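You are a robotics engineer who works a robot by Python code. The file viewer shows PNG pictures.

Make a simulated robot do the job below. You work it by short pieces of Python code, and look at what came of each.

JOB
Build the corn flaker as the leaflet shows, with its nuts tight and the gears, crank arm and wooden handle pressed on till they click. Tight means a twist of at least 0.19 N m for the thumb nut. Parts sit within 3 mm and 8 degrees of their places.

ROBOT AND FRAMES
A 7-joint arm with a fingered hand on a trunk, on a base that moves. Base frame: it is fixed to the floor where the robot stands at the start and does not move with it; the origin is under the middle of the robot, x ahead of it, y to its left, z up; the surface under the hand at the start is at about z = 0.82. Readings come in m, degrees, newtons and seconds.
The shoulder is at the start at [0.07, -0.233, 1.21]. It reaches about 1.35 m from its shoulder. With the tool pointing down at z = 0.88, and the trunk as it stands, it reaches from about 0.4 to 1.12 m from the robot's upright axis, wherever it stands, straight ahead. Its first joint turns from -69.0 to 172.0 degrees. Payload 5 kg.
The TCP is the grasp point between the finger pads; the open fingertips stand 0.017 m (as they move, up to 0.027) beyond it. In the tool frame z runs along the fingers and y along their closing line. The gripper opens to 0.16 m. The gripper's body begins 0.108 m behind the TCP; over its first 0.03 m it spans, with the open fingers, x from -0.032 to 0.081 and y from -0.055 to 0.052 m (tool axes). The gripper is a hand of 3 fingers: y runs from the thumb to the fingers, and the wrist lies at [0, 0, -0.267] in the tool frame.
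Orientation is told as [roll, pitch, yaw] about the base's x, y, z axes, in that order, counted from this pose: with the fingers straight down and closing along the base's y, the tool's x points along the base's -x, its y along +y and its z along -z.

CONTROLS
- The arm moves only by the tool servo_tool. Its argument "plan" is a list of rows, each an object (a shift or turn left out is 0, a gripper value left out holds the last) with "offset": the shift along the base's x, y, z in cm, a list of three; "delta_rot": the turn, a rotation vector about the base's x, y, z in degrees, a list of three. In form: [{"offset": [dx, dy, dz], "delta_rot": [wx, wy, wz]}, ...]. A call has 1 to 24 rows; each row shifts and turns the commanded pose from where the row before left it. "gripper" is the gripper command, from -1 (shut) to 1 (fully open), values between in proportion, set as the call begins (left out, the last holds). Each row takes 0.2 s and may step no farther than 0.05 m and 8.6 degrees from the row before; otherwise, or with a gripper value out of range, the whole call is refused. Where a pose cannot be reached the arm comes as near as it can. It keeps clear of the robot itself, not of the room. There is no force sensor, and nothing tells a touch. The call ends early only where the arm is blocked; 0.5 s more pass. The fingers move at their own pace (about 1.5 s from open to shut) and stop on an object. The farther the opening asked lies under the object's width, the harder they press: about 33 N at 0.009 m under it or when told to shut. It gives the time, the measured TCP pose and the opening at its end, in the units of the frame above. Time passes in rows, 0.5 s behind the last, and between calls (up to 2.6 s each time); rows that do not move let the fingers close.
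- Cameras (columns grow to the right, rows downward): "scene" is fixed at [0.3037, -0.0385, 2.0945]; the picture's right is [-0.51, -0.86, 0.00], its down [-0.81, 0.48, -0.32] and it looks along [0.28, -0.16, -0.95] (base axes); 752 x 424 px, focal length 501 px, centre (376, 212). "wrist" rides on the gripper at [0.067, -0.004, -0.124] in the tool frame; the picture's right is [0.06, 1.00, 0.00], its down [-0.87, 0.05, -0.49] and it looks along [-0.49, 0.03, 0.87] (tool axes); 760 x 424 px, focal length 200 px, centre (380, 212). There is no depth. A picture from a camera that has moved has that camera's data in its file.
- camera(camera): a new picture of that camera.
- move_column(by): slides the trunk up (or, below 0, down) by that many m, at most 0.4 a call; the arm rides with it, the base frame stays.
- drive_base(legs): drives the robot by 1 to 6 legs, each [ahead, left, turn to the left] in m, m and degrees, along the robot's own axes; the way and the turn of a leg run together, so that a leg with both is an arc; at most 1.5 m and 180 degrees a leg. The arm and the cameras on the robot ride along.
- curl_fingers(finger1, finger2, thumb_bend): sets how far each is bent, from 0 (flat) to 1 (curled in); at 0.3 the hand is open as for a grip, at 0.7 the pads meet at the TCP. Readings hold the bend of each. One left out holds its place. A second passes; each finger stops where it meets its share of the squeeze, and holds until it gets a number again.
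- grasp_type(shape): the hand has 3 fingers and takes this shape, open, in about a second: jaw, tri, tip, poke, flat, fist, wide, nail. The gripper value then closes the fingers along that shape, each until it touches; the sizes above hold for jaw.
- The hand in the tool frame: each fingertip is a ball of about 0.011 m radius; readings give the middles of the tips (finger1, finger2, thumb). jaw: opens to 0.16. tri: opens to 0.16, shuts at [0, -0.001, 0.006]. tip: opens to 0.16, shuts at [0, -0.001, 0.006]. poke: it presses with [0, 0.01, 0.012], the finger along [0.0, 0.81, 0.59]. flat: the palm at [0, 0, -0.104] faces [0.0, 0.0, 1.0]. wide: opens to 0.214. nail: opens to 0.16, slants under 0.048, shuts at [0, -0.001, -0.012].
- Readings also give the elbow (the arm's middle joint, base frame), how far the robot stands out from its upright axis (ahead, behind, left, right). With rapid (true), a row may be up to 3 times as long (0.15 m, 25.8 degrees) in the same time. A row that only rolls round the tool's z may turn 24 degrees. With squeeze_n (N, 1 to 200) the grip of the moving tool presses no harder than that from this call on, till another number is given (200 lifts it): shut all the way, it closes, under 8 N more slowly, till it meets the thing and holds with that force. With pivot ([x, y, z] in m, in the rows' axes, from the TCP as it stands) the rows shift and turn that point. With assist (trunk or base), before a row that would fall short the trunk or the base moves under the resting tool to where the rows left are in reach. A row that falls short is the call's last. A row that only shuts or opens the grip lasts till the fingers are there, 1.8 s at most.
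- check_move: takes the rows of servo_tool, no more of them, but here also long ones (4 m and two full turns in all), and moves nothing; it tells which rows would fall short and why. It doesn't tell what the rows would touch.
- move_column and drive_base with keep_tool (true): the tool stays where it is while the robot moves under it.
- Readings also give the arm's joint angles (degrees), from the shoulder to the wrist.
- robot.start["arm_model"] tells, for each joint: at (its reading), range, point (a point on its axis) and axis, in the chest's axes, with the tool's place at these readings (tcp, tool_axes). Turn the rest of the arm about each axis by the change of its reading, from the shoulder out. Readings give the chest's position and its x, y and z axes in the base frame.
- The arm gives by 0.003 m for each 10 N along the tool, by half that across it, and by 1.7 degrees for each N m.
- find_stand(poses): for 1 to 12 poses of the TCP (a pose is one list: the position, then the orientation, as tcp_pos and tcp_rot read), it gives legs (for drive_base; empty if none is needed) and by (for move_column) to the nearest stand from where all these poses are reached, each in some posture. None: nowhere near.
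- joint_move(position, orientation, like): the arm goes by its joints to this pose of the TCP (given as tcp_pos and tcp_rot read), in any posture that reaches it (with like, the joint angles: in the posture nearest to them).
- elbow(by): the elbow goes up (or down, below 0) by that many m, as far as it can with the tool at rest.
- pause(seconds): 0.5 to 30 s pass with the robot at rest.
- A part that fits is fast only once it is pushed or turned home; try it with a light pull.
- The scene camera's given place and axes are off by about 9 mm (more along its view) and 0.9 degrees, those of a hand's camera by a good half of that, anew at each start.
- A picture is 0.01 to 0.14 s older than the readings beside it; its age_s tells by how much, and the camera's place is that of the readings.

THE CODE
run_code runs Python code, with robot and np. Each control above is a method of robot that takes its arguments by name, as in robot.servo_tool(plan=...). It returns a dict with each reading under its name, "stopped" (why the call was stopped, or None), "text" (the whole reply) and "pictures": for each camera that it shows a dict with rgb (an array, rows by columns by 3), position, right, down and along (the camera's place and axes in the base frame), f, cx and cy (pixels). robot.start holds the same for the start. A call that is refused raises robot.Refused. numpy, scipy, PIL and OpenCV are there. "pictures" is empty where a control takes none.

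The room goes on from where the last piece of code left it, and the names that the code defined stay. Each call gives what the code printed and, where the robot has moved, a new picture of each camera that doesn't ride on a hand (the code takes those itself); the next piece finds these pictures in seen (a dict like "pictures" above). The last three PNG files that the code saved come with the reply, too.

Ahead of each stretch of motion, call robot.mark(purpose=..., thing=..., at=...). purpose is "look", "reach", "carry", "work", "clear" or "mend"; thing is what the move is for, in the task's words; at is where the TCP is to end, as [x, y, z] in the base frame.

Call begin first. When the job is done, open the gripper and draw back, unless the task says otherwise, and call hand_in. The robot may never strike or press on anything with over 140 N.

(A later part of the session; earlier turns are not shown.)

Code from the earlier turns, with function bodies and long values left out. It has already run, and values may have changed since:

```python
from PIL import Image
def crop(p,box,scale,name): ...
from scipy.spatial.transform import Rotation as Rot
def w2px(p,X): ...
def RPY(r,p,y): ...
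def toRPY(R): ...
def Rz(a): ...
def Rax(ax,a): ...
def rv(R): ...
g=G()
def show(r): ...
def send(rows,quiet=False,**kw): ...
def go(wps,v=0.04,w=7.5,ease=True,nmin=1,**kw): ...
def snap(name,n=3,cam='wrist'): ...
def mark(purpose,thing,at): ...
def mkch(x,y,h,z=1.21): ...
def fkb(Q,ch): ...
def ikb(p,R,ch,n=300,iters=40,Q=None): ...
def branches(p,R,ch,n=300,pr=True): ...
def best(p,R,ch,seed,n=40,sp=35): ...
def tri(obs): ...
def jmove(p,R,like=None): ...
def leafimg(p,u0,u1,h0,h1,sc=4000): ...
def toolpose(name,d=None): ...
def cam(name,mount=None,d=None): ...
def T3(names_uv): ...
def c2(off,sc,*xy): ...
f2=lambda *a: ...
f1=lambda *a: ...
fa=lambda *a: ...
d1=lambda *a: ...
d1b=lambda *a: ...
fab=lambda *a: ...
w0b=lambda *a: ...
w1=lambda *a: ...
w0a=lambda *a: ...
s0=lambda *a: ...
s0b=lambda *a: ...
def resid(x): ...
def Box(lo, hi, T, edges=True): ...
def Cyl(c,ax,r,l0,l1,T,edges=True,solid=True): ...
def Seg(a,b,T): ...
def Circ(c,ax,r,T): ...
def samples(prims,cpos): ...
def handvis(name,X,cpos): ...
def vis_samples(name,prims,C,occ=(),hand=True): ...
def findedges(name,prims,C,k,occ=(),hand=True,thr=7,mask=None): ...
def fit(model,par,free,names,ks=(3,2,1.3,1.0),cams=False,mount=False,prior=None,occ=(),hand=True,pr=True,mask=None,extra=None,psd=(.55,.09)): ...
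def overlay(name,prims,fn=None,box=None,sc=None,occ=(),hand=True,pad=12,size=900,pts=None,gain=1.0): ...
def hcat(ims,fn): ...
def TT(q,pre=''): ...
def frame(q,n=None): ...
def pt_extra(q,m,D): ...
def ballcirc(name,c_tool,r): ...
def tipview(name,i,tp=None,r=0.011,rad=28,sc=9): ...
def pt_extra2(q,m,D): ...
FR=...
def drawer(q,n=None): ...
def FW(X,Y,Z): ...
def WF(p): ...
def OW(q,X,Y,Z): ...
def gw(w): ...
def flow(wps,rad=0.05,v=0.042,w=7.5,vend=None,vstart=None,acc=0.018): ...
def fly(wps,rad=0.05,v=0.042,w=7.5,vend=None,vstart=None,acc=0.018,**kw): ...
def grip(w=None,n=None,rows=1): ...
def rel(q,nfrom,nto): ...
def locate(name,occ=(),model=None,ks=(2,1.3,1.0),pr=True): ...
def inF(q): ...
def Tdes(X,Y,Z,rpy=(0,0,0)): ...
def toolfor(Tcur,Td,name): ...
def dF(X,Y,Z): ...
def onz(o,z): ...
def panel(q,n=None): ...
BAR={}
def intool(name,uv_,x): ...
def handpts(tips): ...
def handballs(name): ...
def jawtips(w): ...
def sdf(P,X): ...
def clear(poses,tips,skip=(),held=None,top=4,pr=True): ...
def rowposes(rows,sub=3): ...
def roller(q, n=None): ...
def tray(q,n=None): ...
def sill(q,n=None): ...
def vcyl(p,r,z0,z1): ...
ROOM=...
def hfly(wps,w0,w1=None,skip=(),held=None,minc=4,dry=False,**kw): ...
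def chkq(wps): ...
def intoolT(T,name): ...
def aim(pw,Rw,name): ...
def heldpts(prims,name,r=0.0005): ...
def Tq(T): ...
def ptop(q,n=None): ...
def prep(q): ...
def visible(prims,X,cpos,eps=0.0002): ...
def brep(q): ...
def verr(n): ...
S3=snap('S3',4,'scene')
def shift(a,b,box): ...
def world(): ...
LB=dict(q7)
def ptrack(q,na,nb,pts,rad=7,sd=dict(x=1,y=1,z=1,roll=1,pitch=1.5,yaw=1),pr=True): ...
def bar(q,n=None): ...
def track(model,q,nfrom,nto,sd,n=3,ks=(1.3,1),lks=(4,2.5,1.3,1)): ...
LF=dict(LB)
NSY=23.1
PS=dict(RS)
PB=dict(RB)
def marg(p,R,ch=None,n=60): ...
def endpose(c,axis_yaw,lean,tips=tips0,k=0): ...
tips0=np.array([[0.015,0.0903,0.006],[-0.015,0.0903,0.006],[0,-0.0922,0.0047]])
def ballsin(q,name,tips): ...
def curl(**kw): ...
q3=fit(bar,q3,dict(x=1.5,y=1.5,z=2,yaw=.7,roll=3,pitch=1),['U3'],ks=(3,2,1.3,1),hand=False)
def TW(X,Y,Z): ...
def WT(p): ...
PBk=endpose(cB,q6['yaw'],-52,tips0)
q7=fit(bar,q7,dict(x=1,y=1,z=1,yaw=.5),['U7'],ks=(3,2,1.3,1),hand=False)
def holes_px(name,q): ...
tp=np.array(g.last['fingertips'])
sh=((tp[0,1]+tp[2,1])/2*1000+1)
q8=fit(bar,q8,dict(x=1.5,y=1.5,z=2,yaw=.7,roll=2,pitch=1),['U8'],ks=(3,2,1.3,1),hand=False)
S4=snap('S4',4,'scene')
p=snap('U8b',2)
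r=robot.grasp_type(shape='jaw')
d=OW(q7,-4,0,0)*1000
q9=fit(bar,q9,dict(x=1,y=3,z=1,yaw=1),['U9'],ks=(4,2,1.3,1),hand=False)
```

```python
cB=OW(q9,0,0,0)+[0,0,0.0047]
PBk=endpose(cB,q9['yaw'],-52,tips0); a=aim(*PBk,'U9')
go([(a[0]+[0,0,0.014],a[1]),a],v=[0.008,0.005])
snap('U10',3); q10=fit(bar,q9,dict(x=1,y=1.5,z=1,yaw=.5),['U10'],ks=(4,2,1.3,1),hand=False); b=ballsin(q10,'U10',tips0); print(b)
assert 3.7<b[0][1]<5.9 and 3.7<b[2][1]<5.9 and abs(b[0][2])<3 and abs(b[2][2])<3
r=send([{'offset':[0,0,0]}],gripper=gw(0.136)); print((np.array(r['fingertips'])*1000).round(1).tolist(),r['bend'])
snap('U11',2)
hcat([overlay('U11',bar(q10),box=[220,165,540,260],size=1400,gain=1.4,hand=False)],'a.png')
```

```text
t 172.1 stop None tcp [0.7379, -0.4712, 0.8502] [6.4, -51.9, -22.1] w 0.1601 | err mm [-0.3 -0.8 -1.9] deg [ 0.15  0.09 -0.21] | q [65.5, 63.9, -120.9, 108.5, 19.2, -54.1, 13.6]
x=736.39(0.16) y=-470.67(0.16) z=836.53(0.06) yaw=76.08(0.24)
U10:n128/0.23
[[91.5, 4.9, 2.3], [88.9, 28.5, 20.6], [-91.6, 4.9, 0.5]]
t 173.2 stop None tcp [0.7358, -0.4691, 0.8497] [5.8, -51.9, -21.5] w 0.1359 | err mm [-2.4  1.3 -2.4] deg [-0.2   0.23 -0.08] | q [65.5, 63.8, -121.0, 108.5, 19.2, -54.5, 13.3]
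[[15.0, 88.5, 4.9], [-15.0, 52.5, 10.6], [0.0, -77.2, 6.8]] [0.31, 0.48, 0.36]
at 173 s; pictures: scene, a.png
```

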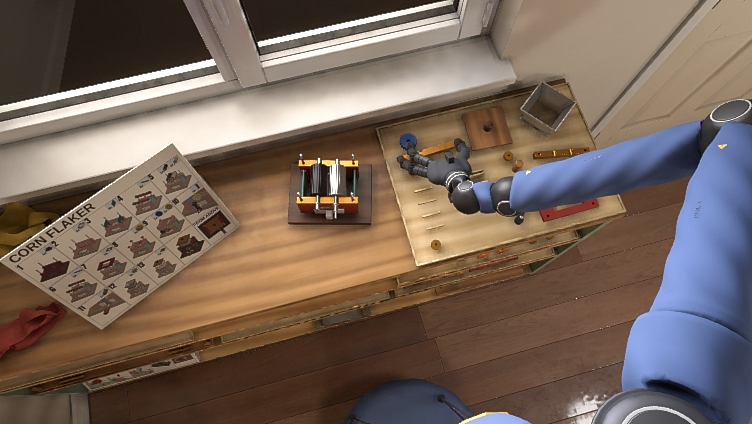

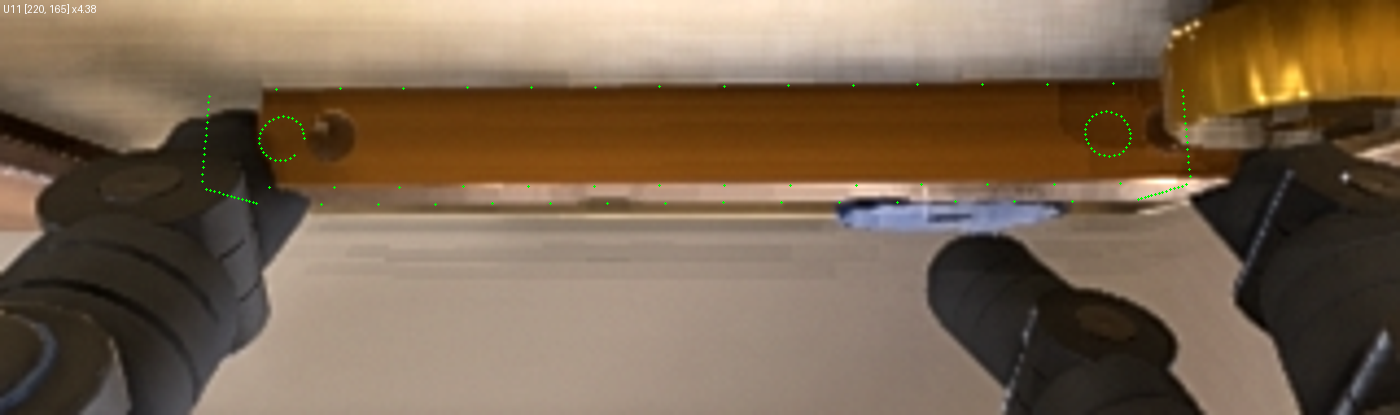

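```python
curl(finger2=0.3)
mark('carry','upper bearing bar',FW(-50,0,95))
go([(g.p+[0,0,0.022],None)],v=0.007)
snap('U12',3); tp=np.array(g.last['fingertips']); print((tp*1000).round(1).tolist(),g.last['bend'])
q12=rel(q10,'U10','U12'); sh=((tp[0,1]+tp[2,1])/2*1000+1)
d=OW(q12,sh,0,0)*1000; q12.update(x=d[0],y=d[1],z=d[2])
q12=fit(bar,q12,dict(x=1.5,y=1.5,z=2,yaw=.7,roll=2,pitch=1),['U12'],ks=(3,2,1.3,1),hand=False); print(ballsin(q12,'U12',tp))
hcat([overlay('U12',bar(q12),box=[220,150,540,260],size=1400,gain=1.4,hand=False)],'a.png')
```

```text
t 174.3 stop None tcp [0.7356, -0.469, 0.8497] [6.0, -51.8, -21.7] w 0.1513 | err mm [-2.6  1.4 -2.4] deg [-0.05  0.28 -0.13] | q [65.5, 63.8, -121.0, 108.5, 19.2, -54.4, 13.4]
tips [[14.7, 87.5, 5.0], [-15.1, 85.2, 8.2], [-0.3, -78.2, 6.2]] [0.32, 0.33, 0.35]
t 175.5 stop None tcp [0.737, -0.4703, 0.8731] [6.4, -51.7, -22.1] w 0.1513 | err mm [-1.2  0.1 -1. ] deg [ 0.22  0.28 -0.21] | q [66.4, 65.5, -119.6, 110.8, 16.9, -54.8, 13.7]
[[14.7, 87.5, 5.0], [-15.1, 85.2, 8.2], [-0.3, -78.2, 6.2]] [0.32, 0.32, 0.35]
x=736.55(0.14) y=-463.15(0.24) z=860.98(0.07) yaw=76.40(0.44) roll=89.62(0.43) pitch=-0.15(0.11)
U12:n134/0.26
[[82.1, 4.0, 2.8], [77.2, 25.2, 23.5], [-84.3, 4.2, 3.0]]
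at 176 s; pictures: scene, a.png
```

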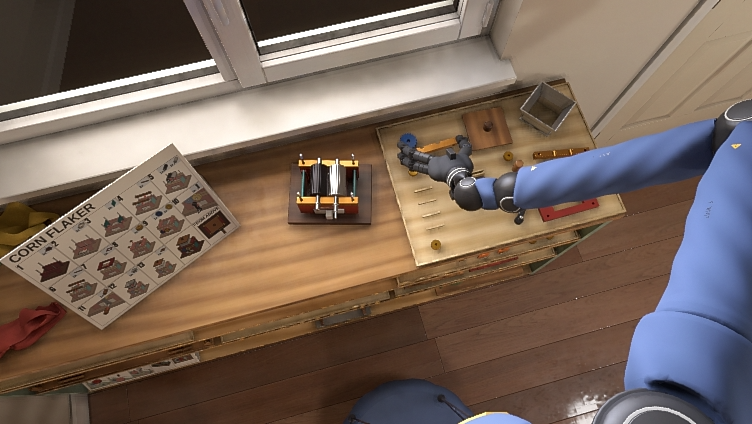

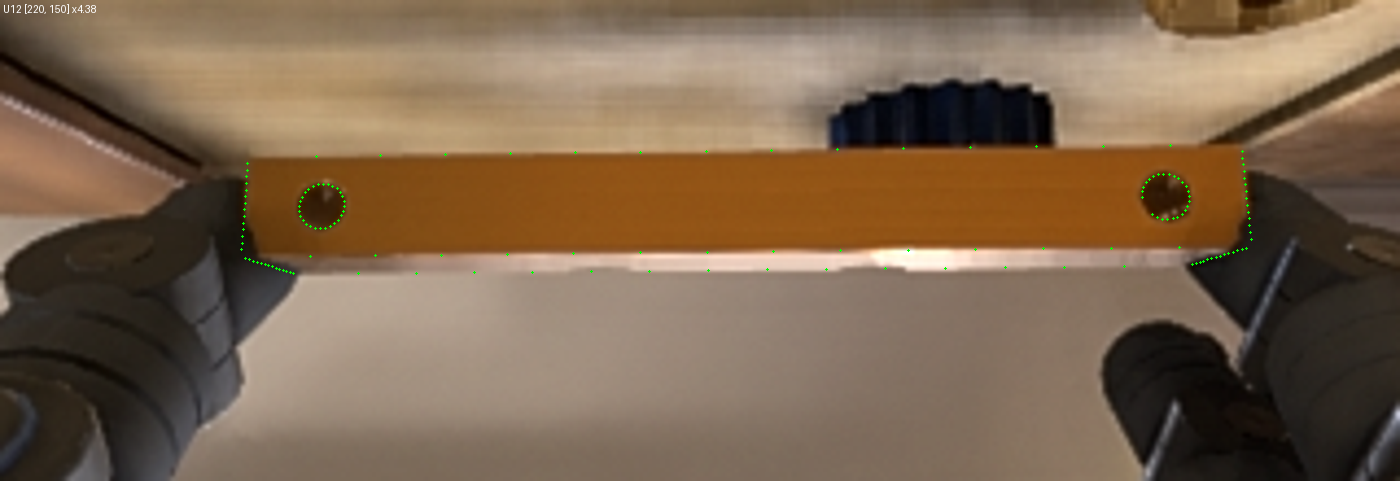

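```python
del ROOM['barB']; BH_=17.8; ZA=61.16+BH_
for q_,k,X in ((LB,'LB',50.07),(LF,'LF',-50.07)): q_.update(H=BH_); q_.update(Tq(Tdes(X,0,61.16+BH_/2,(0,0,90)))); ROOM[k]=bar(q_)
for q_,k,Y in ((PS,'RS',-NSY),(PB,'RB',NSY)): q_.update(Tq(Tdes(-1.1,Y,ZA))); ROOM[k]=roller(q_)
p_,R_=toolfor(TT(q12),Tdes(-50.07+0.8,0.8,129+9+BH_/2,(180,0,90)),'U12'); print(toRPY(R_))
def mixR(Ra,Rb,s): return Rot.from_rotvec(np.radians(rv(Rb@Ra.T))*s).as_matrix()@Ra
wps=[(g.p+[-0.03,0,0.09],mixR(g.R,R_,0.25)),(p_+dF(-20,-110,45),mixR(g.R,R_,0.75)),(p_+dF(0,0,35),R_),(p_,R_)]
hfly(wps,tp,held=heldpts(bar(q12),'U12'),rad=[0.05,0.05,0.02,0],v=0.032,w=6,acc=0.01,dry=True)
pe,Re=toolfor(TT(q12),Tdes(-50.07,0,ZA+BH_/2,(180,0,90)),'U12'); print(chkq(wps+[(pe,Re)]))
for dz in (0,0.003,0.006): clear([(pe+[0,0,dz],Re)],tp)
```

```text
[ -4.12501343  37.88294703 -37.34029293]
clear: [(np.float64(8.9), 'frame', np.int64(56), [7, -60, 18]), (np.float64(20.1), 'blue', np.int64(0), [17, 50, 17]), (np.float64(22.4), 'nut1', np.int64(0), [30, 69, 3]), (np.float64(26.6), 'trayfloor', np.int64(0), [7, -70, 17])]
not moved; rows 19
every row is in reach
clear: [(np.float64(-2.1), 'LF', np.int64(0), [15, 88, 5]), (np.float64(-0.6), 'pL', np.int64(0), [-15, 85, 8]), (np.float64(3.8), 'frame', np.int64(0), [-15, 85, 8]), (np.float64(14.1), 'RB', np.int64(0), [-15, 78, -28])]
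clear: [(np.float64(0.3), 'LF', np.int64(0), [15, 88, 5]), (np.float64(1.1), 'pL', np.int64(0), [-15, 85, 8]), (np.float64(4.6), 'frame', np.int64(0), [15, 86, -1]), (np.float64(15.1), 'RB', np.int64(0), [-15, 78, -28])]
clear: [(np.float64(2.9), 'LF', np.int64(0), [15, 88, 5]), (np.float64(3.2), 'pL', np.int64(0), [-15, 85, 8]), (np.float64(4.6), 'frame', np.int64(0), [15, 86, -1]), (np.float64(16.2), 'RB', np.int64(0), [-15, 78, -28])]
at 176 s; pictures: scene
```

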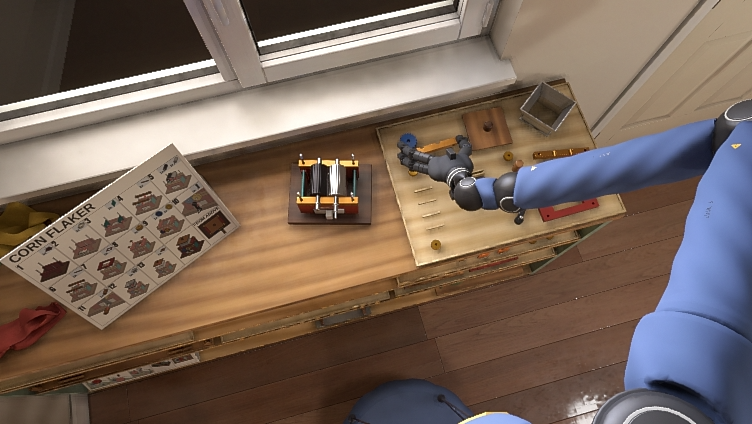

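```python
hfly(wps,tp,held=heldpts(bar(q12),'U12'),rad=[0.05,0.05,0.02,0],v=0.032,w=6,acc=0.01)
print((np.array(g.last['fingertips'])*1000).round(1).tolist())
usd=dict(x=.5,y=.5,z=0.5,yaw=.3,roll=1.5,pitch=0.3)
q13=track(bar,q12,'U12','U13',usd,ks=(2,1.3,.8)); brep(q13); print(verr('U13'))
hcat([overlay('U13',bar(q13)+world(),box=[220,110,560,330],size=1400,gain=1.1)],'a.png')
```

```text
clear: [(np.float64(8.9), 'frame', np.int64(56), [7, -60, 18]), (np.float64(20.1), 'blue', np.int64(0), [17, 50, 17]), (np.float64(22.4), 'nut1', np.int64(0), [30, 69, 3]), (np.float64(26.6), 'trayfloor', np.int64(0), [7, -70, 17])]
t 179.8 stop None tcp [0.7363, -0.1571, 0.9853] [-4.4, 38.0, -37.8] w 0.1514 | err mm [-1.6  0.3 -1. ] deg [-0.1   0.23 -0.29] | q [89.9, 27.4, -119.0, 75.3, -70.3, 44.2, 81.8]
[[14.7, 87.5, 5.0], [-14.9, 85.0, 6.8], [-0.3, -78.2, 6.2]]
pose (array([-50.07,   0.43, 145.06]), array([1.7891e+02, 2.0000e-02, 8.9990e+01])) hole bottoms [array([-49.91, -63.67, 136.19]), array([-49.9 ,  64.53, 136.14])]
(array([-1.66, -0.46, -1.55]), array([-0.08,  0.31, -0.  ]))
at 180 s; pictures: scene, a.png
```

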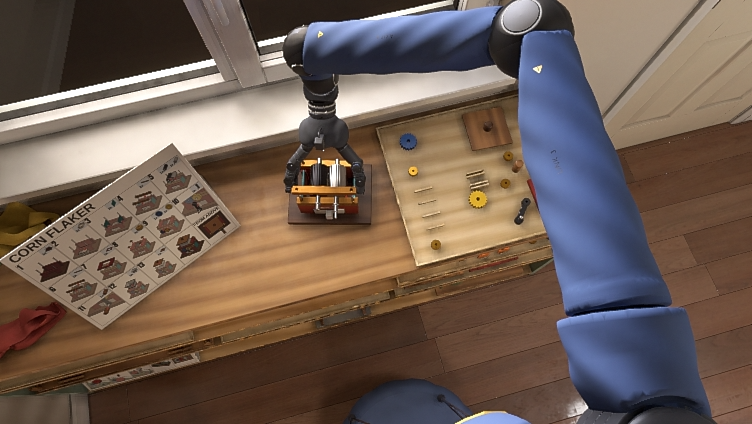

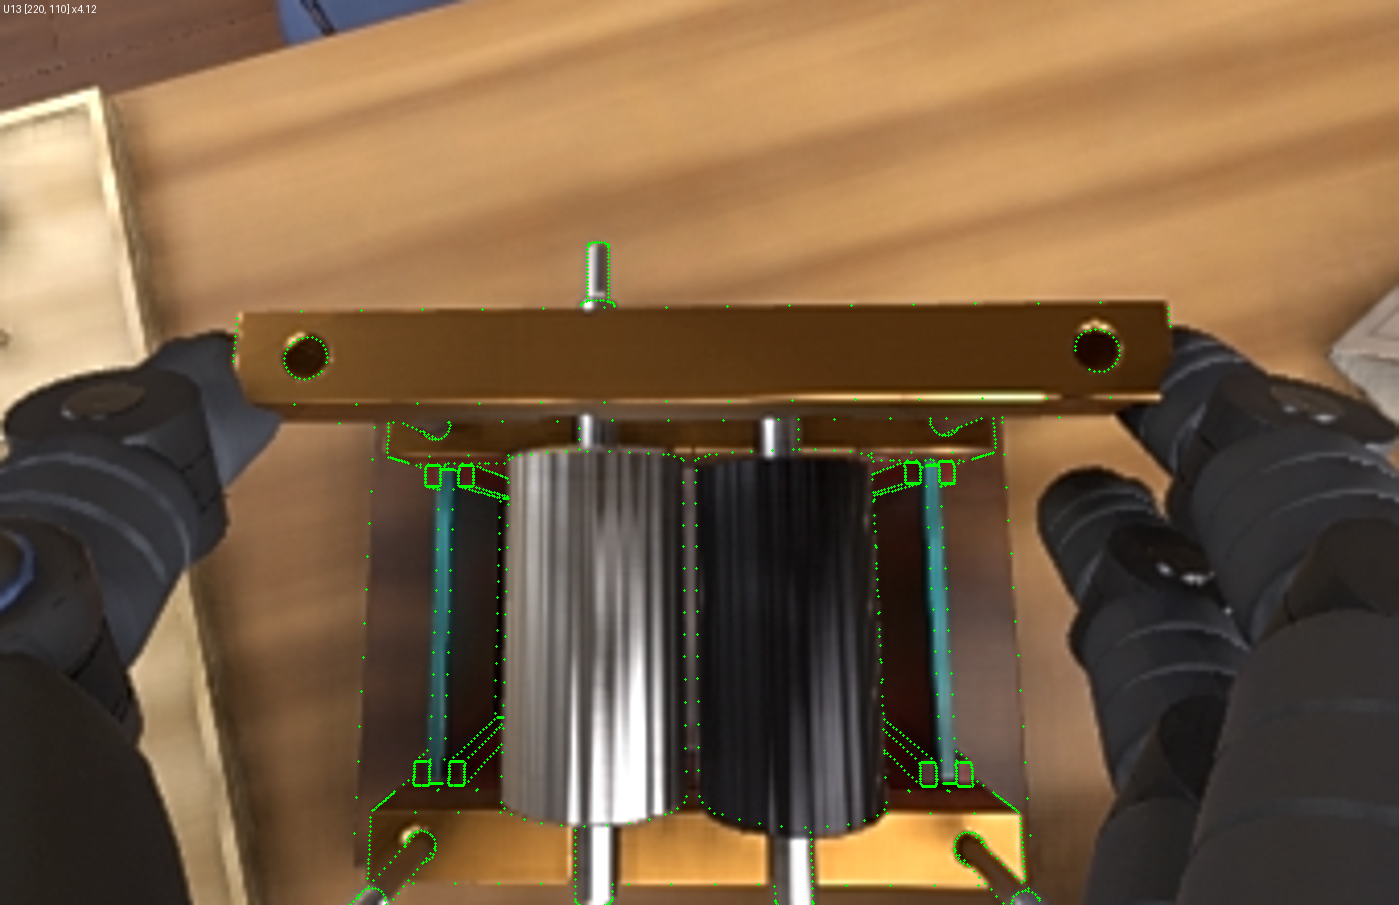

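```python
go([toolfor(TT(q13),Tdes(-50.07,0,129+2.5+BH_/2,(179.6,0,90)),'U13')],v=0.003)
q14=track(bar,q13,'U13','U14',usd,ks=(1.3,.8)); brep(q14); print(verr('U14'))
def holeerr(q,X):
    zz=TT(q)[1][:,2]; zz=TT(FR)[1].T@(zz*np.sign(zz[2])); e=np.array([WF(OW(q,s*q['hs'],0,0))-zz*q['H']/2 for s in (-1,1)]); e=e[np.argsort(e[:,1])]
    return e-np.array([[X,-64.1,0],[X,64.1,0]])
e=holeerr(q14,-50.07); assert np.abs(e[:,:2]).max()<1.1
m=e.mean(0)
go([(g.p+dF(-0.6*m[0],-0.6*m[1],-1.5),None),(g.p+dF(-0.6*m[0],-0.6*m[1],122-m[2]),None)],v=0.003)
q15=track(bar,q14,'U14','U15',dict(x=.7,y=.7,z=1.5,yaw=.5,roll=3,pitch=1),ks=(2,1.3,.8)); brep(q15); print(verr('U15'),(intoolT(TT(q14),'U14')[0]*1000).round(1),(intoolT(TT(q15),'U15')[0]*1000).round(1))
hcat([overlay('U15',bar(q15)+world(),box=[220,160,560,280],size=1400,gain=1.1)],'a.png')
```

```text
t 180.5 stop None tcp [0.7363, -0.1571, 0.9797] [-4.0, 38.5, -37.2] w 0.1514 | err mm [-1.3  0.7 -1.8] deg [ 0.07 -0.15  0.06] | q [89.4, 27.4, -119.0, 74.7, -70.0, 44.5, 81.2]
pose (array([-49.79,  -0.26, 140.32]), array([179.35,  -0.48,  90.1 ])) hole bottoms [array([-49.58, -64.28, 130.88]), array([-49.8 ,  63.91, 131.95])]
(array([-1.33, -0.7 , -1.56]), array([ 0.2 , -0.16,  0.08]))
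t 182.1 stop None tcp [0.7365, -0.1583, 0.9706] [-3.9, 38.6, -37.4] w 0.1514 | err mm [-1.  -0.8 -1.4] deg [ 0.2  -0.11 -0.21] | q [88.8, 27.2, -119.1, 74.1, -69.7, 44.3, 80.9]
pose (array([-4.9810e+01, -3.0000e-02,  1.3134e+02]), array([179.24,  -0.52,  90.03])) hole bottoms [array([-49.65, -64.04, 121.86]), array([-49.73,  64.15, 123.02])]
(array([-1.14, -0.58, -1.1 ]), array([ 0.19, -0.19,  0.05])) [12.   5.5  6.3] [11.9  5.5  6.3]
at 182 s; pictures: scene, a.png
```

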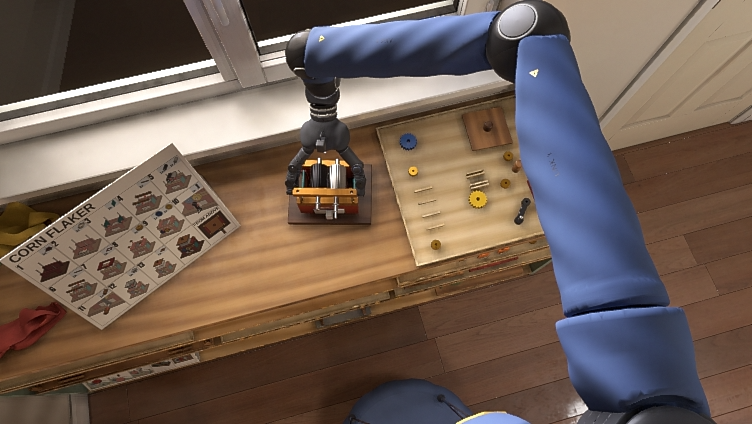

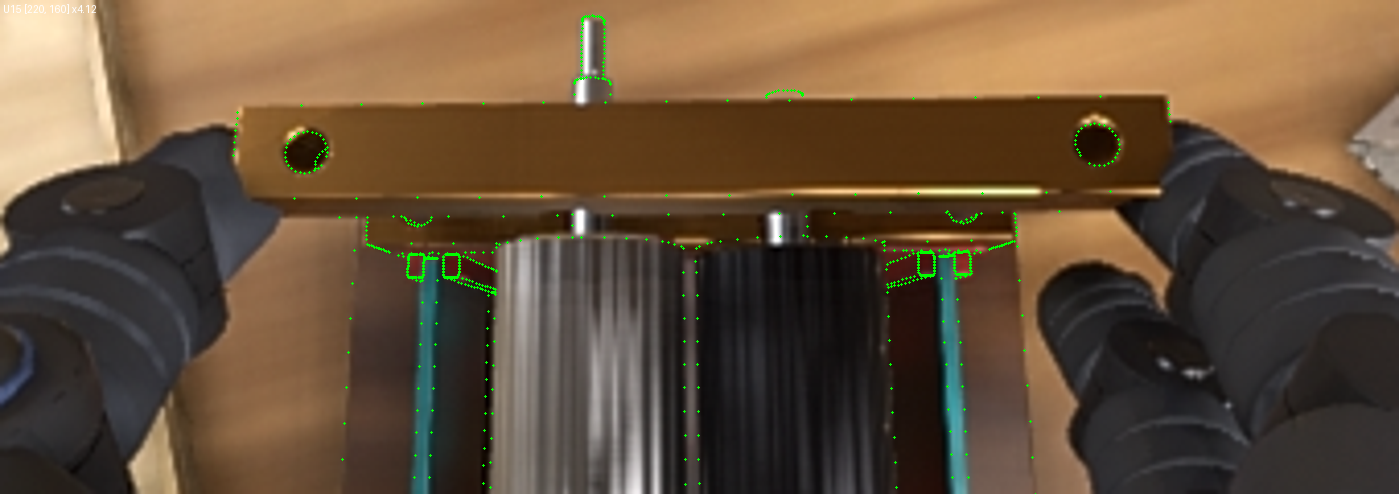

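```python
go([(g.p+dF(-0.3,0,-10),None),(g.p+dF(-0.3,0,-40.4),None)],v=[0.007,0.009])
q16=track(bar,q15,'U15','U16',dict(x=.7,y=.7,z=1.5,yaw=.5,roll=3,pitch=1),ks=(2,1.3,.8)); brep(q16); print(verr('U16'),(intoolT(TT(q16),'U16')[0]*1000).round(1))
assert holeerr(q16,-50.07)[:,2].mean()<85
mark('clear','upper bearing bar',g.p+[0,0,0.08])
r=send([{'offset':[0,0,0]}]*2,gripper=1.0); print((np.array(r['fingertips'])*1000).round(1).tolist())
UF=dict(q16); UF.update(Tq(Tdes(-50.07,0,ZA+BH_/2,(180,0,90)))); ROOM['UF']=bar(UF)
snap('U17',3); locate('U17',model=world(),occ=ROOM['UF'],ks=(4,2.5,1.3,1),pr=False)
q17=fit(bar,UF,dict(x=.7,y=.7,z=3,yaw=.5,pitch=1),['U17'],ks=(3,2,1.3,.8),occ=world()); brep(q17)
hcat([overlay('U17',bar(q17)+world(),box=[220,130,560,300],size=1400,gain=1.1)],'a.png')
```

```text
t 183.8 stop None tcp [0.7353, -0.1581, 0.93] [-4.0, 38.5, -37.5] w 0.1514 | err mm [-1.9 -0.7 -1.6] deg [ 0.07 -0.15 -0.24] | q [85.9, 25.9, -119.6, 71.0, -68.6, 43.7, 79.4]
pose (array([-49.51,  -0.49,  91.2 ]), array([179.29,  -0.93,  89.9 ])) hole bottoms [array([-49.5 , -64.44,  81.26]), array([-49.29,  63.75,  83.34])]
(array([-0.68, -1.01, -0.94]), array([ 0.28, -0.07,  0.02])) [11.9  5.5  6.2]
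t 185.3 stop None tcp [0.7371, -0.1581, 0.9313] [-3.9, 38.6, -37.3] w 0.1601 | err mm [-0.1 -0.7 -0.3] deg [ 0.2  -0.11 -0.11] | q [85.9, 26.0, -119.6, 70.9, -68.6, 43.7, 79.4]
[[16.1, 91.3, 6.1], [-15.2, 90.7, 7.0], [-0.5, -92.1, 5.0]]
x=728.23(0.18) y=-145.53(0.26) z=930.07(0.35) yaw=59.10(0.15) pitch=-0.31(0.60)
U17:n89/0.24
pose (array([-49.9 ,  -0.43,  88.27]), array([180.  ,  -0.31,  90.24])) hole bottoms [array([-49.63, -64.48,  79.03]), array([-50.18,  63.72,  79.72])]
at 185 s; pictures: scene, a.png
```

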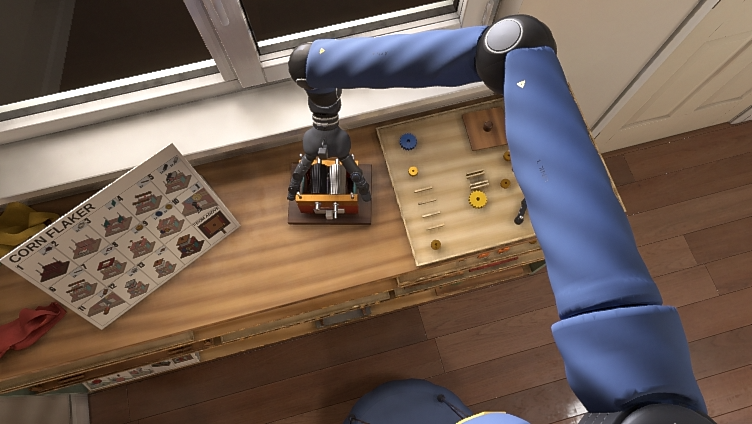

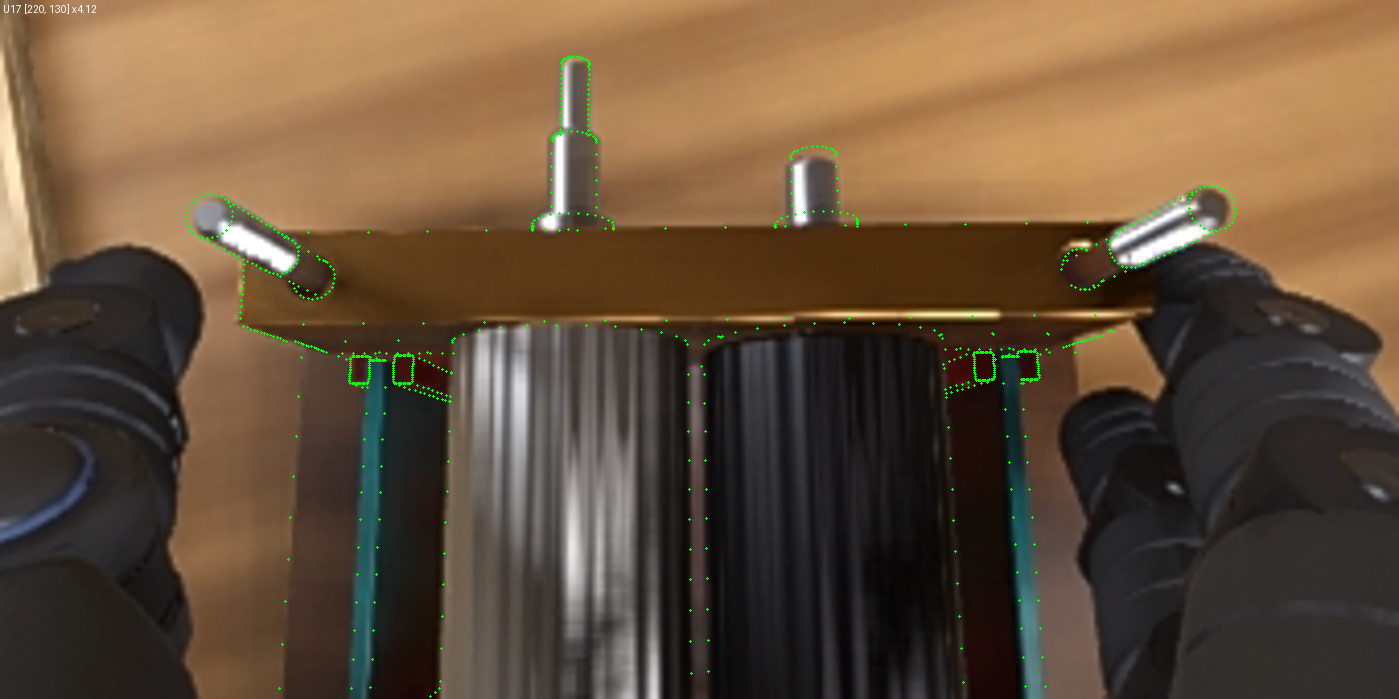

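```python
g.placed=['LB','LF','RS','RB','UF']; PB.update(Tq(Tdes(0.4,NSY,ZA))); ROOM['RB']=roller(PB)
qd=dict(BAR['D']); qd.update(H=BH_,z=837.9); ROOM['barD']=bar(qd)
cD=OW(qd,0,0,3.9); PDk=endpose(cD,qd['yaw'],-52,tips0); clear([PDk],tips0,top=6)
hD=(PDk[0]-PDk[1][:,2]*0.03+[0,0,0.01],PDk[1])
go([(g.p+dF(0,2.5,4),None)],quiet=True)
mark('reach','upper bearing bar',PDk[0])
hfly([(g.p+dF(0,0,85),None),(np.array([0.62,-0.50,1.02]),RPY(0,-5,-32)),(hD[0]-PDk[1][:,2]*0.04+[0,0,0.04],PDk[1]),hD],tips0,rad=[0.04,0.1,0.03,0],minc=0.5,skip=['UF','LF'])
snap('V1',3); qd=fit(bar,qd,dict(x=1.5,y=2,z=1,yaw=.7),['V1'],ks=(4,2,1.3,1))
hcat([overlay('V1',bar(qd),box=[200,100,560,260],size=1400,gain=1.3)],'a.png')
```

```text
clear: [(np.float64(0.8), 'trayfloor', np.int64(0), [15, 90, 6]), (np.float64(1.4), 'barD', np.int64(0), [15, 87, -5]), (np.float64(3.0), 'rim', np.int64(0), [0, -92, 5]), (np.float64(5.6), 'table', np.int64(0), [15, 90, 6]), (np.float64(14.5), 'plate', np.int64(0), [72, -12, -120]), (np.float64(25.2), 'handle', np.int64(0), [15, 83, -22])]
clear: [(np.float64(9.1), 'frame', np.int64(3), [15, 89, 0]), (np.float64(16.6), 'pL', np.int64(0), [-15, 90, 6]), (np.float64(19.5), 'handle', np.int64(61), [15, 90, 6]), (np.float64(21.2), 'barD', np.int64(62), [15, 90, 6])]
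t 190.9 stop None tcp [0.5262, -0.7637, 0.8787] [6.3, -51.6, -33.1] w 0.1599 | err mm [-1.2 -0.8 -0.8] deg [ 0.03  0.15 -0.01] | q [82.4, 91.6, -145.6, 109.9, 27.0, -36.5, 10.6]
x=548.65(0.19) y=-773.47(0.16) z=837.04(0.10) yaw=64.65(0.25)
V1:n124/0.23
at 191 s; pictures: scene, a.png
```

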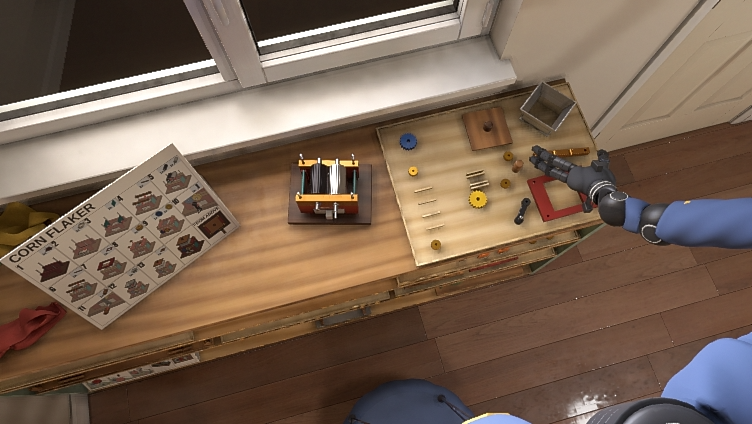

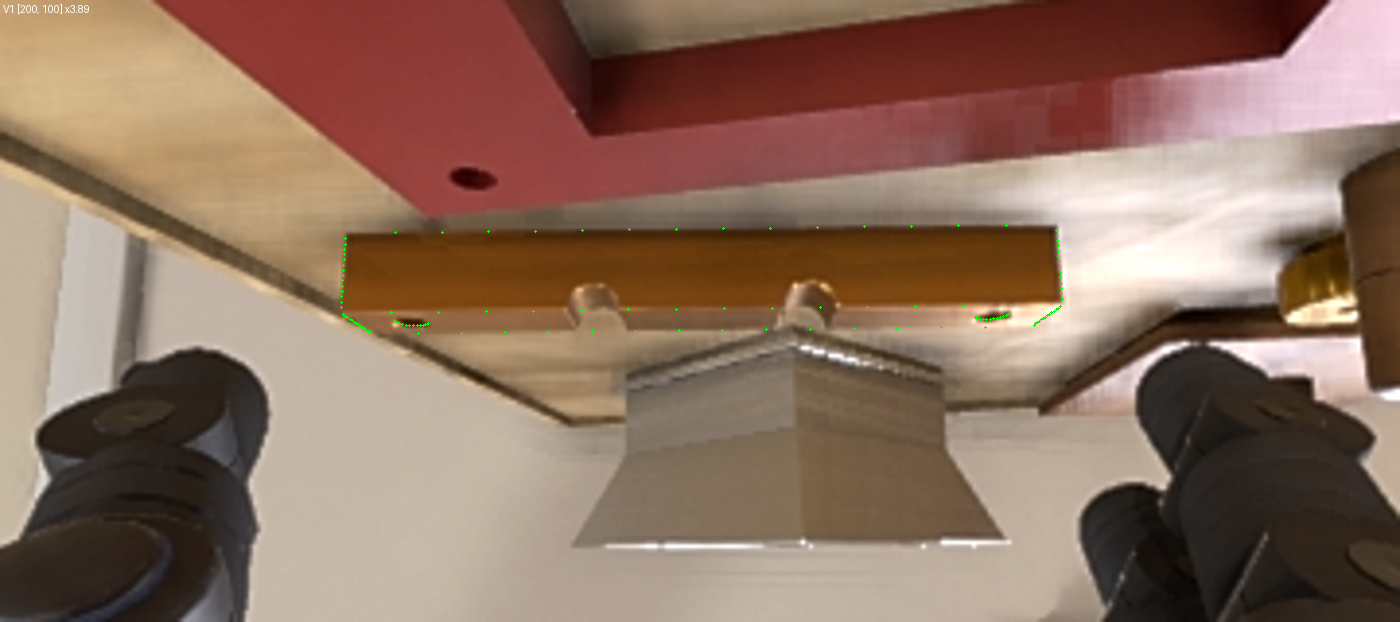

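```python
cD=OW(qd,0,0,3.9); PDk=endpose(cD,qd['yaw'],-52,tips0); a=aim(*PDk,'V1')
go([(a[0]-a[1][:,2]*0.008+[0,0,0.005],a[1]),a],v=[0.009,0.005])
snap('V2',3); q2=fit(bar,qd,dict(x=1,y=1.5,z=1,yaw=.5),['V2'],ks=(4,2,1.3,1),hand=False); b=ballsin(q2,'V2',tips0); print(b)
assert 2.8<b[0][2]<5.6 and 2.8<b[2][2]<5.6 and abs(b[0][1])<3 and abs(b[2][1])<3
r=send([{'offset':[0,0,0]}],gripper=gw(0.136)); print((np.array(r['fingertips'])*1000).round(1).tolist(),r['bend'])
curl(finger2=0.3)
mark('carry','upper bearing bar',PDk[0])
go([(g.p+[0,0,0.018],None)],v=0.007)
def refit_end(q,na,nb):
    snap(nb,3); tp=np.array(g.last['fingertips']); print((tp*1000).round(1).tolist(),g.last['bend'])
    q=rel(q,na,nb); sh=((tp[0,1]+tp[2,1])/2*1000+1); d=OW(q,sh,0,0)*1000; q.update(x=d[0],y=d[1],z=d[2])
    q=fit(bar,q,dict(x=1.5,y=1.5,z=2,yaw=.7,roll=2,pitch=1),[nb],ks=(3,2,1.3,1),hand=False); print(ballsin(q,nb,tp)); return q,tp
q3,tp=refit_end(q2,'V2','V3')
hcat([overlay('V3',bar(q3),box=[220,150,540,260],size=1400,gain=1.4,hand=False)],'a.png')
```

```text
t 192.6 stop None tcp [0.5496, -0.7729, 0.8492] [6.1, -51.9, -33.2] w 0.1599 | err mm [-0.7  0.3 -1.1] deg [-0.21  0.18 -0.44] | q [73.4, 86.5, -139.3, 105.0, 28.8, -36.6, 14.4]
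x=547.99(0.18) y=-773.11(0.22) z=838.18(0.07) yaw=64.39(0.35)
V2:n113/0.29
[[91.9, -1.3, 1.9], [89.5, -19.7, 25.5], [-91.2, -0.8, 2.6]]
Traceback (most recent call last):
  File "code92", line 5, in <module>
    assert 2.8<b[0][2]<5.6 and 2.8<b[2][2]<5.6 and abs(b[0][1])<3 and abs(b[2][1])<3
           ^^^^^^^^^^^^^^^^^^^^^^^^^^^^^^^^^^^^^^^^^^^^^^^^^^^^^^^^^^^^^^^^^^^^^^^^^
AssertionError
at 193 s; pictures: scene
```

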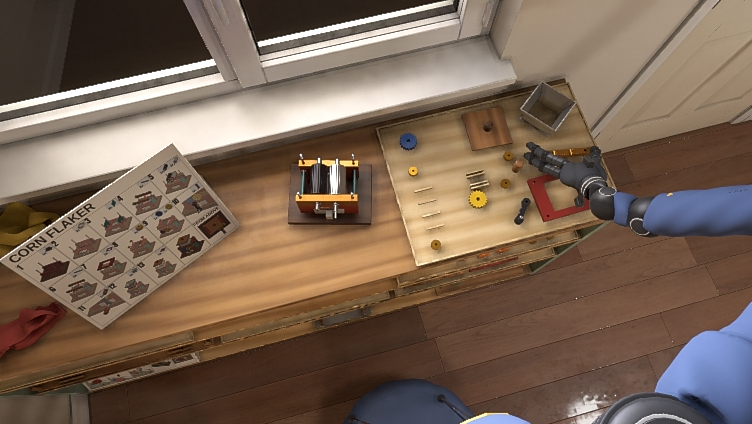

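```python
go([(g.p+[0,0,0.0017],None)],quiet=True)
r=send([{'offset':[0,0,0]}],gripper=gw(0.136)); print((np.array(r['fingertips'])*1000).round(1).tolist(),r['bend'])
curl(finger2=0.3)
mark('carry','upper bearing bar',PDk[0])
go([(g.p+[0,0,0.018],None)],v=0.007)
def refit_end(q,na,nb,dz=0):
    snap(nb,3); tp=np.array(g.last['fingertips']); print((tp*1000).round(1).tolist(),g.last['bend'])
    q=rel(q,na,nb); sh=((tp[0,1]+tp[2,1])/2*1000+1); d=OW(q,sh,0,0)*1000; q.update(x=d[0],y=d[1],z=d[2]+dz)
    q=fit(bar,q,dict(x=1.5,y=1.5,z=2,yaw=.7,roll=2,pitch=1),[nb],ks=(3,2,1.3,1),hand=False); print(ballsin(q,nb,tp)); return q,tp
q2['H']=17.4
q3,tp=refit_end(q2,'V2','V3',-1.7)
hcat([overlay('V3',bar(q3),box=[220,150,540,260],size=1400,gain=1.4,hand=False)],'a.png')
```

```text
t 194.2 stop None tcp [0.5501, -0.7725, 0.8497] [5.7, -51.9, -32.6] w 0.1416 | err mm [-0.2  0.7 -2.3] deg [-0.42  0.31 -0.16] | q [73.5, 86.7, -139.2, 105.1, 28.6, -36.6, 14.0]
[[14.4, 89.0, 5.5], [-14.8, 55.1, 12.7], [0.1, -76.8, 8.2]] [0.31, 0.47, 0.35]
t 195.2 stop None tcp [0.5497, -0.7726, 0.8495] [5.7, -52.0, -32.6] w 0.1507 | err mm [-0.6  0.6 -2.5] deg [-0.47  0.23 -0.16] | q [73.5, 86.7, -139.2, 105.1, 28.6, -36.6, 14.0]
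tips [[14.4, 89.0, 5.5], [-14.9, 91.9, 7.3], [-0.4, -76.0, 6.9]] [0.31, 0.3, 0.35]
t 196.4 stop None tcp [0.549, -0.7745, 0.8677] [6.5, -51.9, -33.2] w 0.1506 | err mm [-1.3 -1.3 -2.3] deg [-0.    0.05 -0.13] | q [74.5, 89.3, -137.5, 107.0, 26.2, -35.9, 13.1]
[[14.4, 89.0, 5.5], [-14.9, 91.9, 7.3], [-0.4, -76.0, 6.9]] [0.31, 0.29, 0.34]
x=549.78(0.22) y=-766.18(0.39) z=855.48(0.09) yaw=64.90(0.59) roll=3.43(0.64) pitch=-0.60(0.13)
V3:n89/0.29
[[82.3, -2.4, 3.7], [82.9, -20.5, 27.0], [-83.3, -3.9, 4.8]]
at 196 s; pictures: scene, a.png
```

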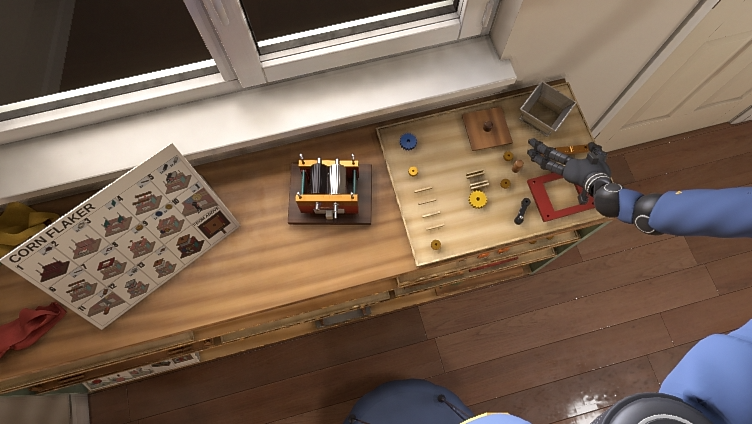

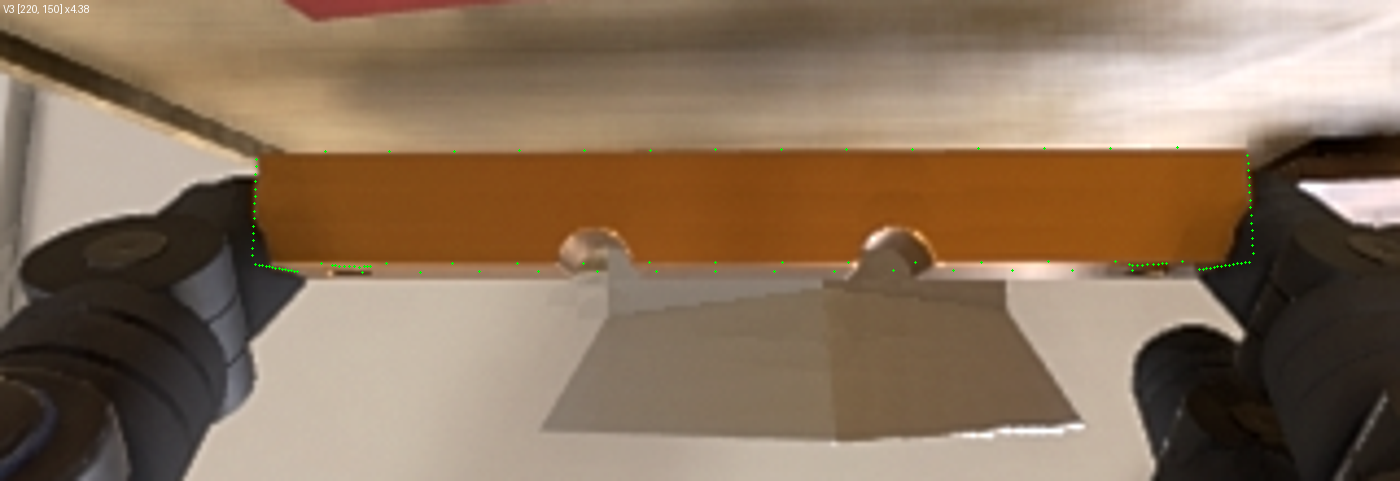

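```python
q3['roll']=-0.5
q3=fit(bar,q3,dict(x=1.5,y=1.5,z=1,yaw=.5,pitch=1),['V3'],ks=(1.3,1),hand=False); print(ballsin(q3,'V3',tp))
del ROOM['barD']
c_=OW(q3,0,0,0)+Rz(q3['yaw']-90)@np.array([-0.004,0,0]); c_[2]=0.829+0.0125
Td=(c_,Rz(q3['yaw'])@Rax([1,0,0],53.5)); p_,R_=toolfor(TT(q3),Td,'V3'); print(toRPY(R_))
t_,Rt_=toolpose('V3'); off=g.p-t_; print([((p_-off+R_@x)[2]*1000-829).round(1) for x in tp])
hfly([(g.p+[0,0,0.006],mixR(g.R,R_,0.4)),(p_+[0,0,0.014],R_),(p_+[0,0,0.007],R_)],tp,held=heldpts(bar(q3),'V3'),rad=0.01,v=0.03,w=7)
snap('V4',3); q4=rel(q3,'V3','V4'); q4=fit(bar,q4,dict(x=.7,y=.7,z=.5,yaw=.3,roll=.5,pitch=.3),['V4'],ks=(1.3,1),hand=False); print(WT(OW(q4,0,0,0)))
hcat([overlay('V4',bar(q4),box=[220,150,540,260],size=1400,gain=1.2,hand=False)],'a.png')
```

```text
x=549.50(0.19) y=-766.21(0.30) z=856.12(0.07) yaw=65.19(0.44) pitch=-0.72(0.11)
V3:n90/0.25
[[82.4, -3.3, 2.7], [83.0, -22.9, 24.7], [-83.2, -4.1, 4.0]]
[ -0.58097445   1.72784217 -29.35013835]
[np.float64(11.7), np.float64(9.0), np.float64(11.5)]
clear: [(np.float64(5.6), 'trayfloor', np.int64(26), [-15, 92, 7]), (np.float64(10.4), 'table', np.int64(26), [-15, 92, 7]), (np.float64(20.4), 'rim', np.int64(26), [0, -76, 7]), (np.float64(24.9), 'hopper', np.int64(26), [-15, 71, -54])]
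t 198.6 stop None tcp [0.5521, -0.7752, 0.8536] [-0.5, 1.9, -29.3] w 0.1507 | err mm [-2.7 -0.  -1.7] deg [0.15 0.11 0.05] | q [83.5, 78.8, -118.0, 86.4, -57.4, 1.1, 37.6]
x=545.82(0.12) y=-764.24(0.20) z=848.76(0.18) yaw=65.37(0.13) roll=53.19(0.40) pitch=-0.11(0.26)
V4:n86/0.28
[  -9.27035668 -175.19810759   18.76251671]
at 199 s; pictures: scene, a.png
```

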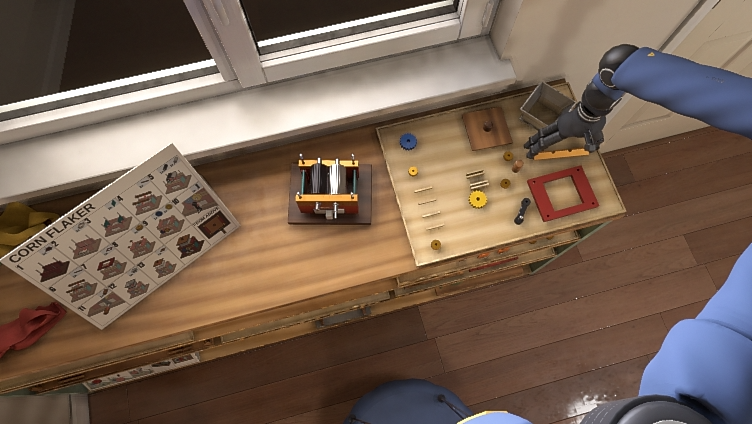

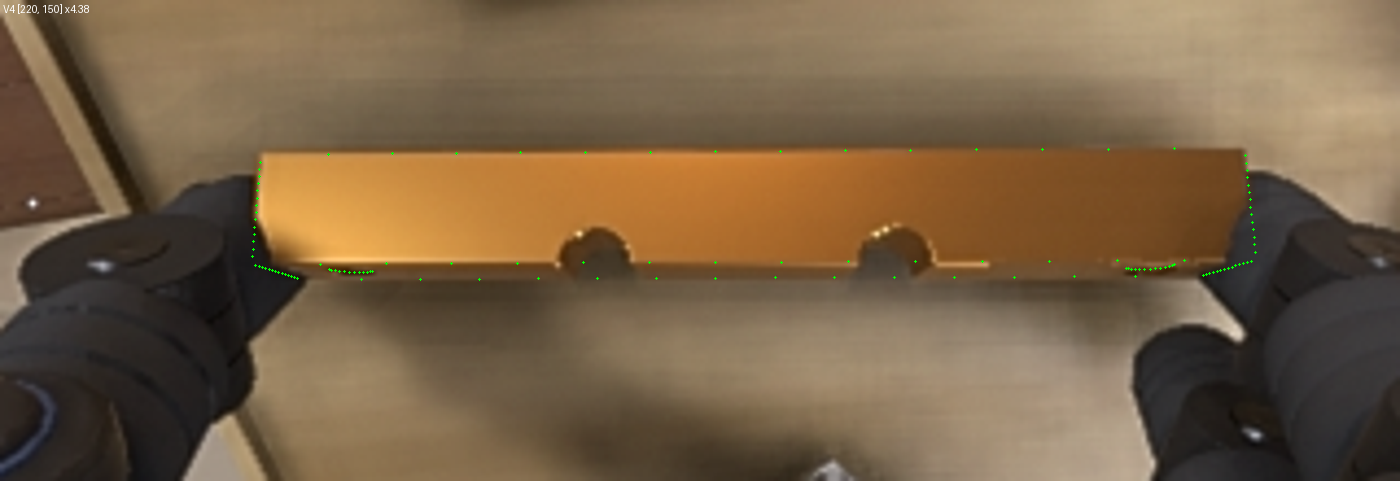

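```python
go([(g.p+[0,0,-0.008],None)],v=0.004)
send([{'offset':[0,0,0]}]*2,gripper=1.0); print((np.array(g.last['fingertips'])*1000).round(1).tolist(),g.last['shape'])
snap('V5',3)
c_=OW(q4,0,0,0)+Rz(q4['yaw']-90)@np.array([0.0065,0,0]); c_[2]=0.837
q5=dict(q4); q5.update(Tq((c_,Rz(q4['yaw'])@Rax([1,0,0],90))))
q5=fit(bar,q5,dict(x=3,y=3,yaw=1,z=.7),['V5'],ks=(5,3,2,1.3,1),hand=False); print(WT(OW(q5,0,0,0)),ballsin(q5,'V5',g.last['fingertips']))
hcat([overlay('V5',bar(q5),box=[220,150,540,260],size=1400,gain=1.2,hand=False)],'a.png')
```

```text
t 199.2 stop None tcp [0.5544, -0.774, 0.8457] [-0.6, 2.0, -29.3] w 0.1507 | err mm [-0.4  1.2 -1.6] deg [0.12 0.25 0.05] | q [82.7, 78.2, -118.1, 86.0, -56.6, 1.0, 37.8]
t 200.7 stop None tcp [0.5547, -0.7745, 0.8458] [-0.7, 1.9, -29.4] w 0.1576 | err mm [-0.1  0.7 -1.5] deg [-0.02  0.21 -0.05] | q [82.6, 78.2, -118.0, 85.8, -56.5, 1.1, 37.7]
[[14.2, 94.4, 4.8], [-14.9, 91.9, 7.3], [0.8, -81.7, 7.4]] jaw
x=552.56(0.09) y=-766.28(0.09) yaw=65.82(0.08) z=837.17(0.15)
V5:n125/0.25
[  -2.23052414 -175.31085346    7.17396404] [[88.2, 3.8, -0.8], [83.0, 0.4, 27.8], [-88.4, 2.9, -3.6]]
at 201 s; pictures: scene, a.png
```

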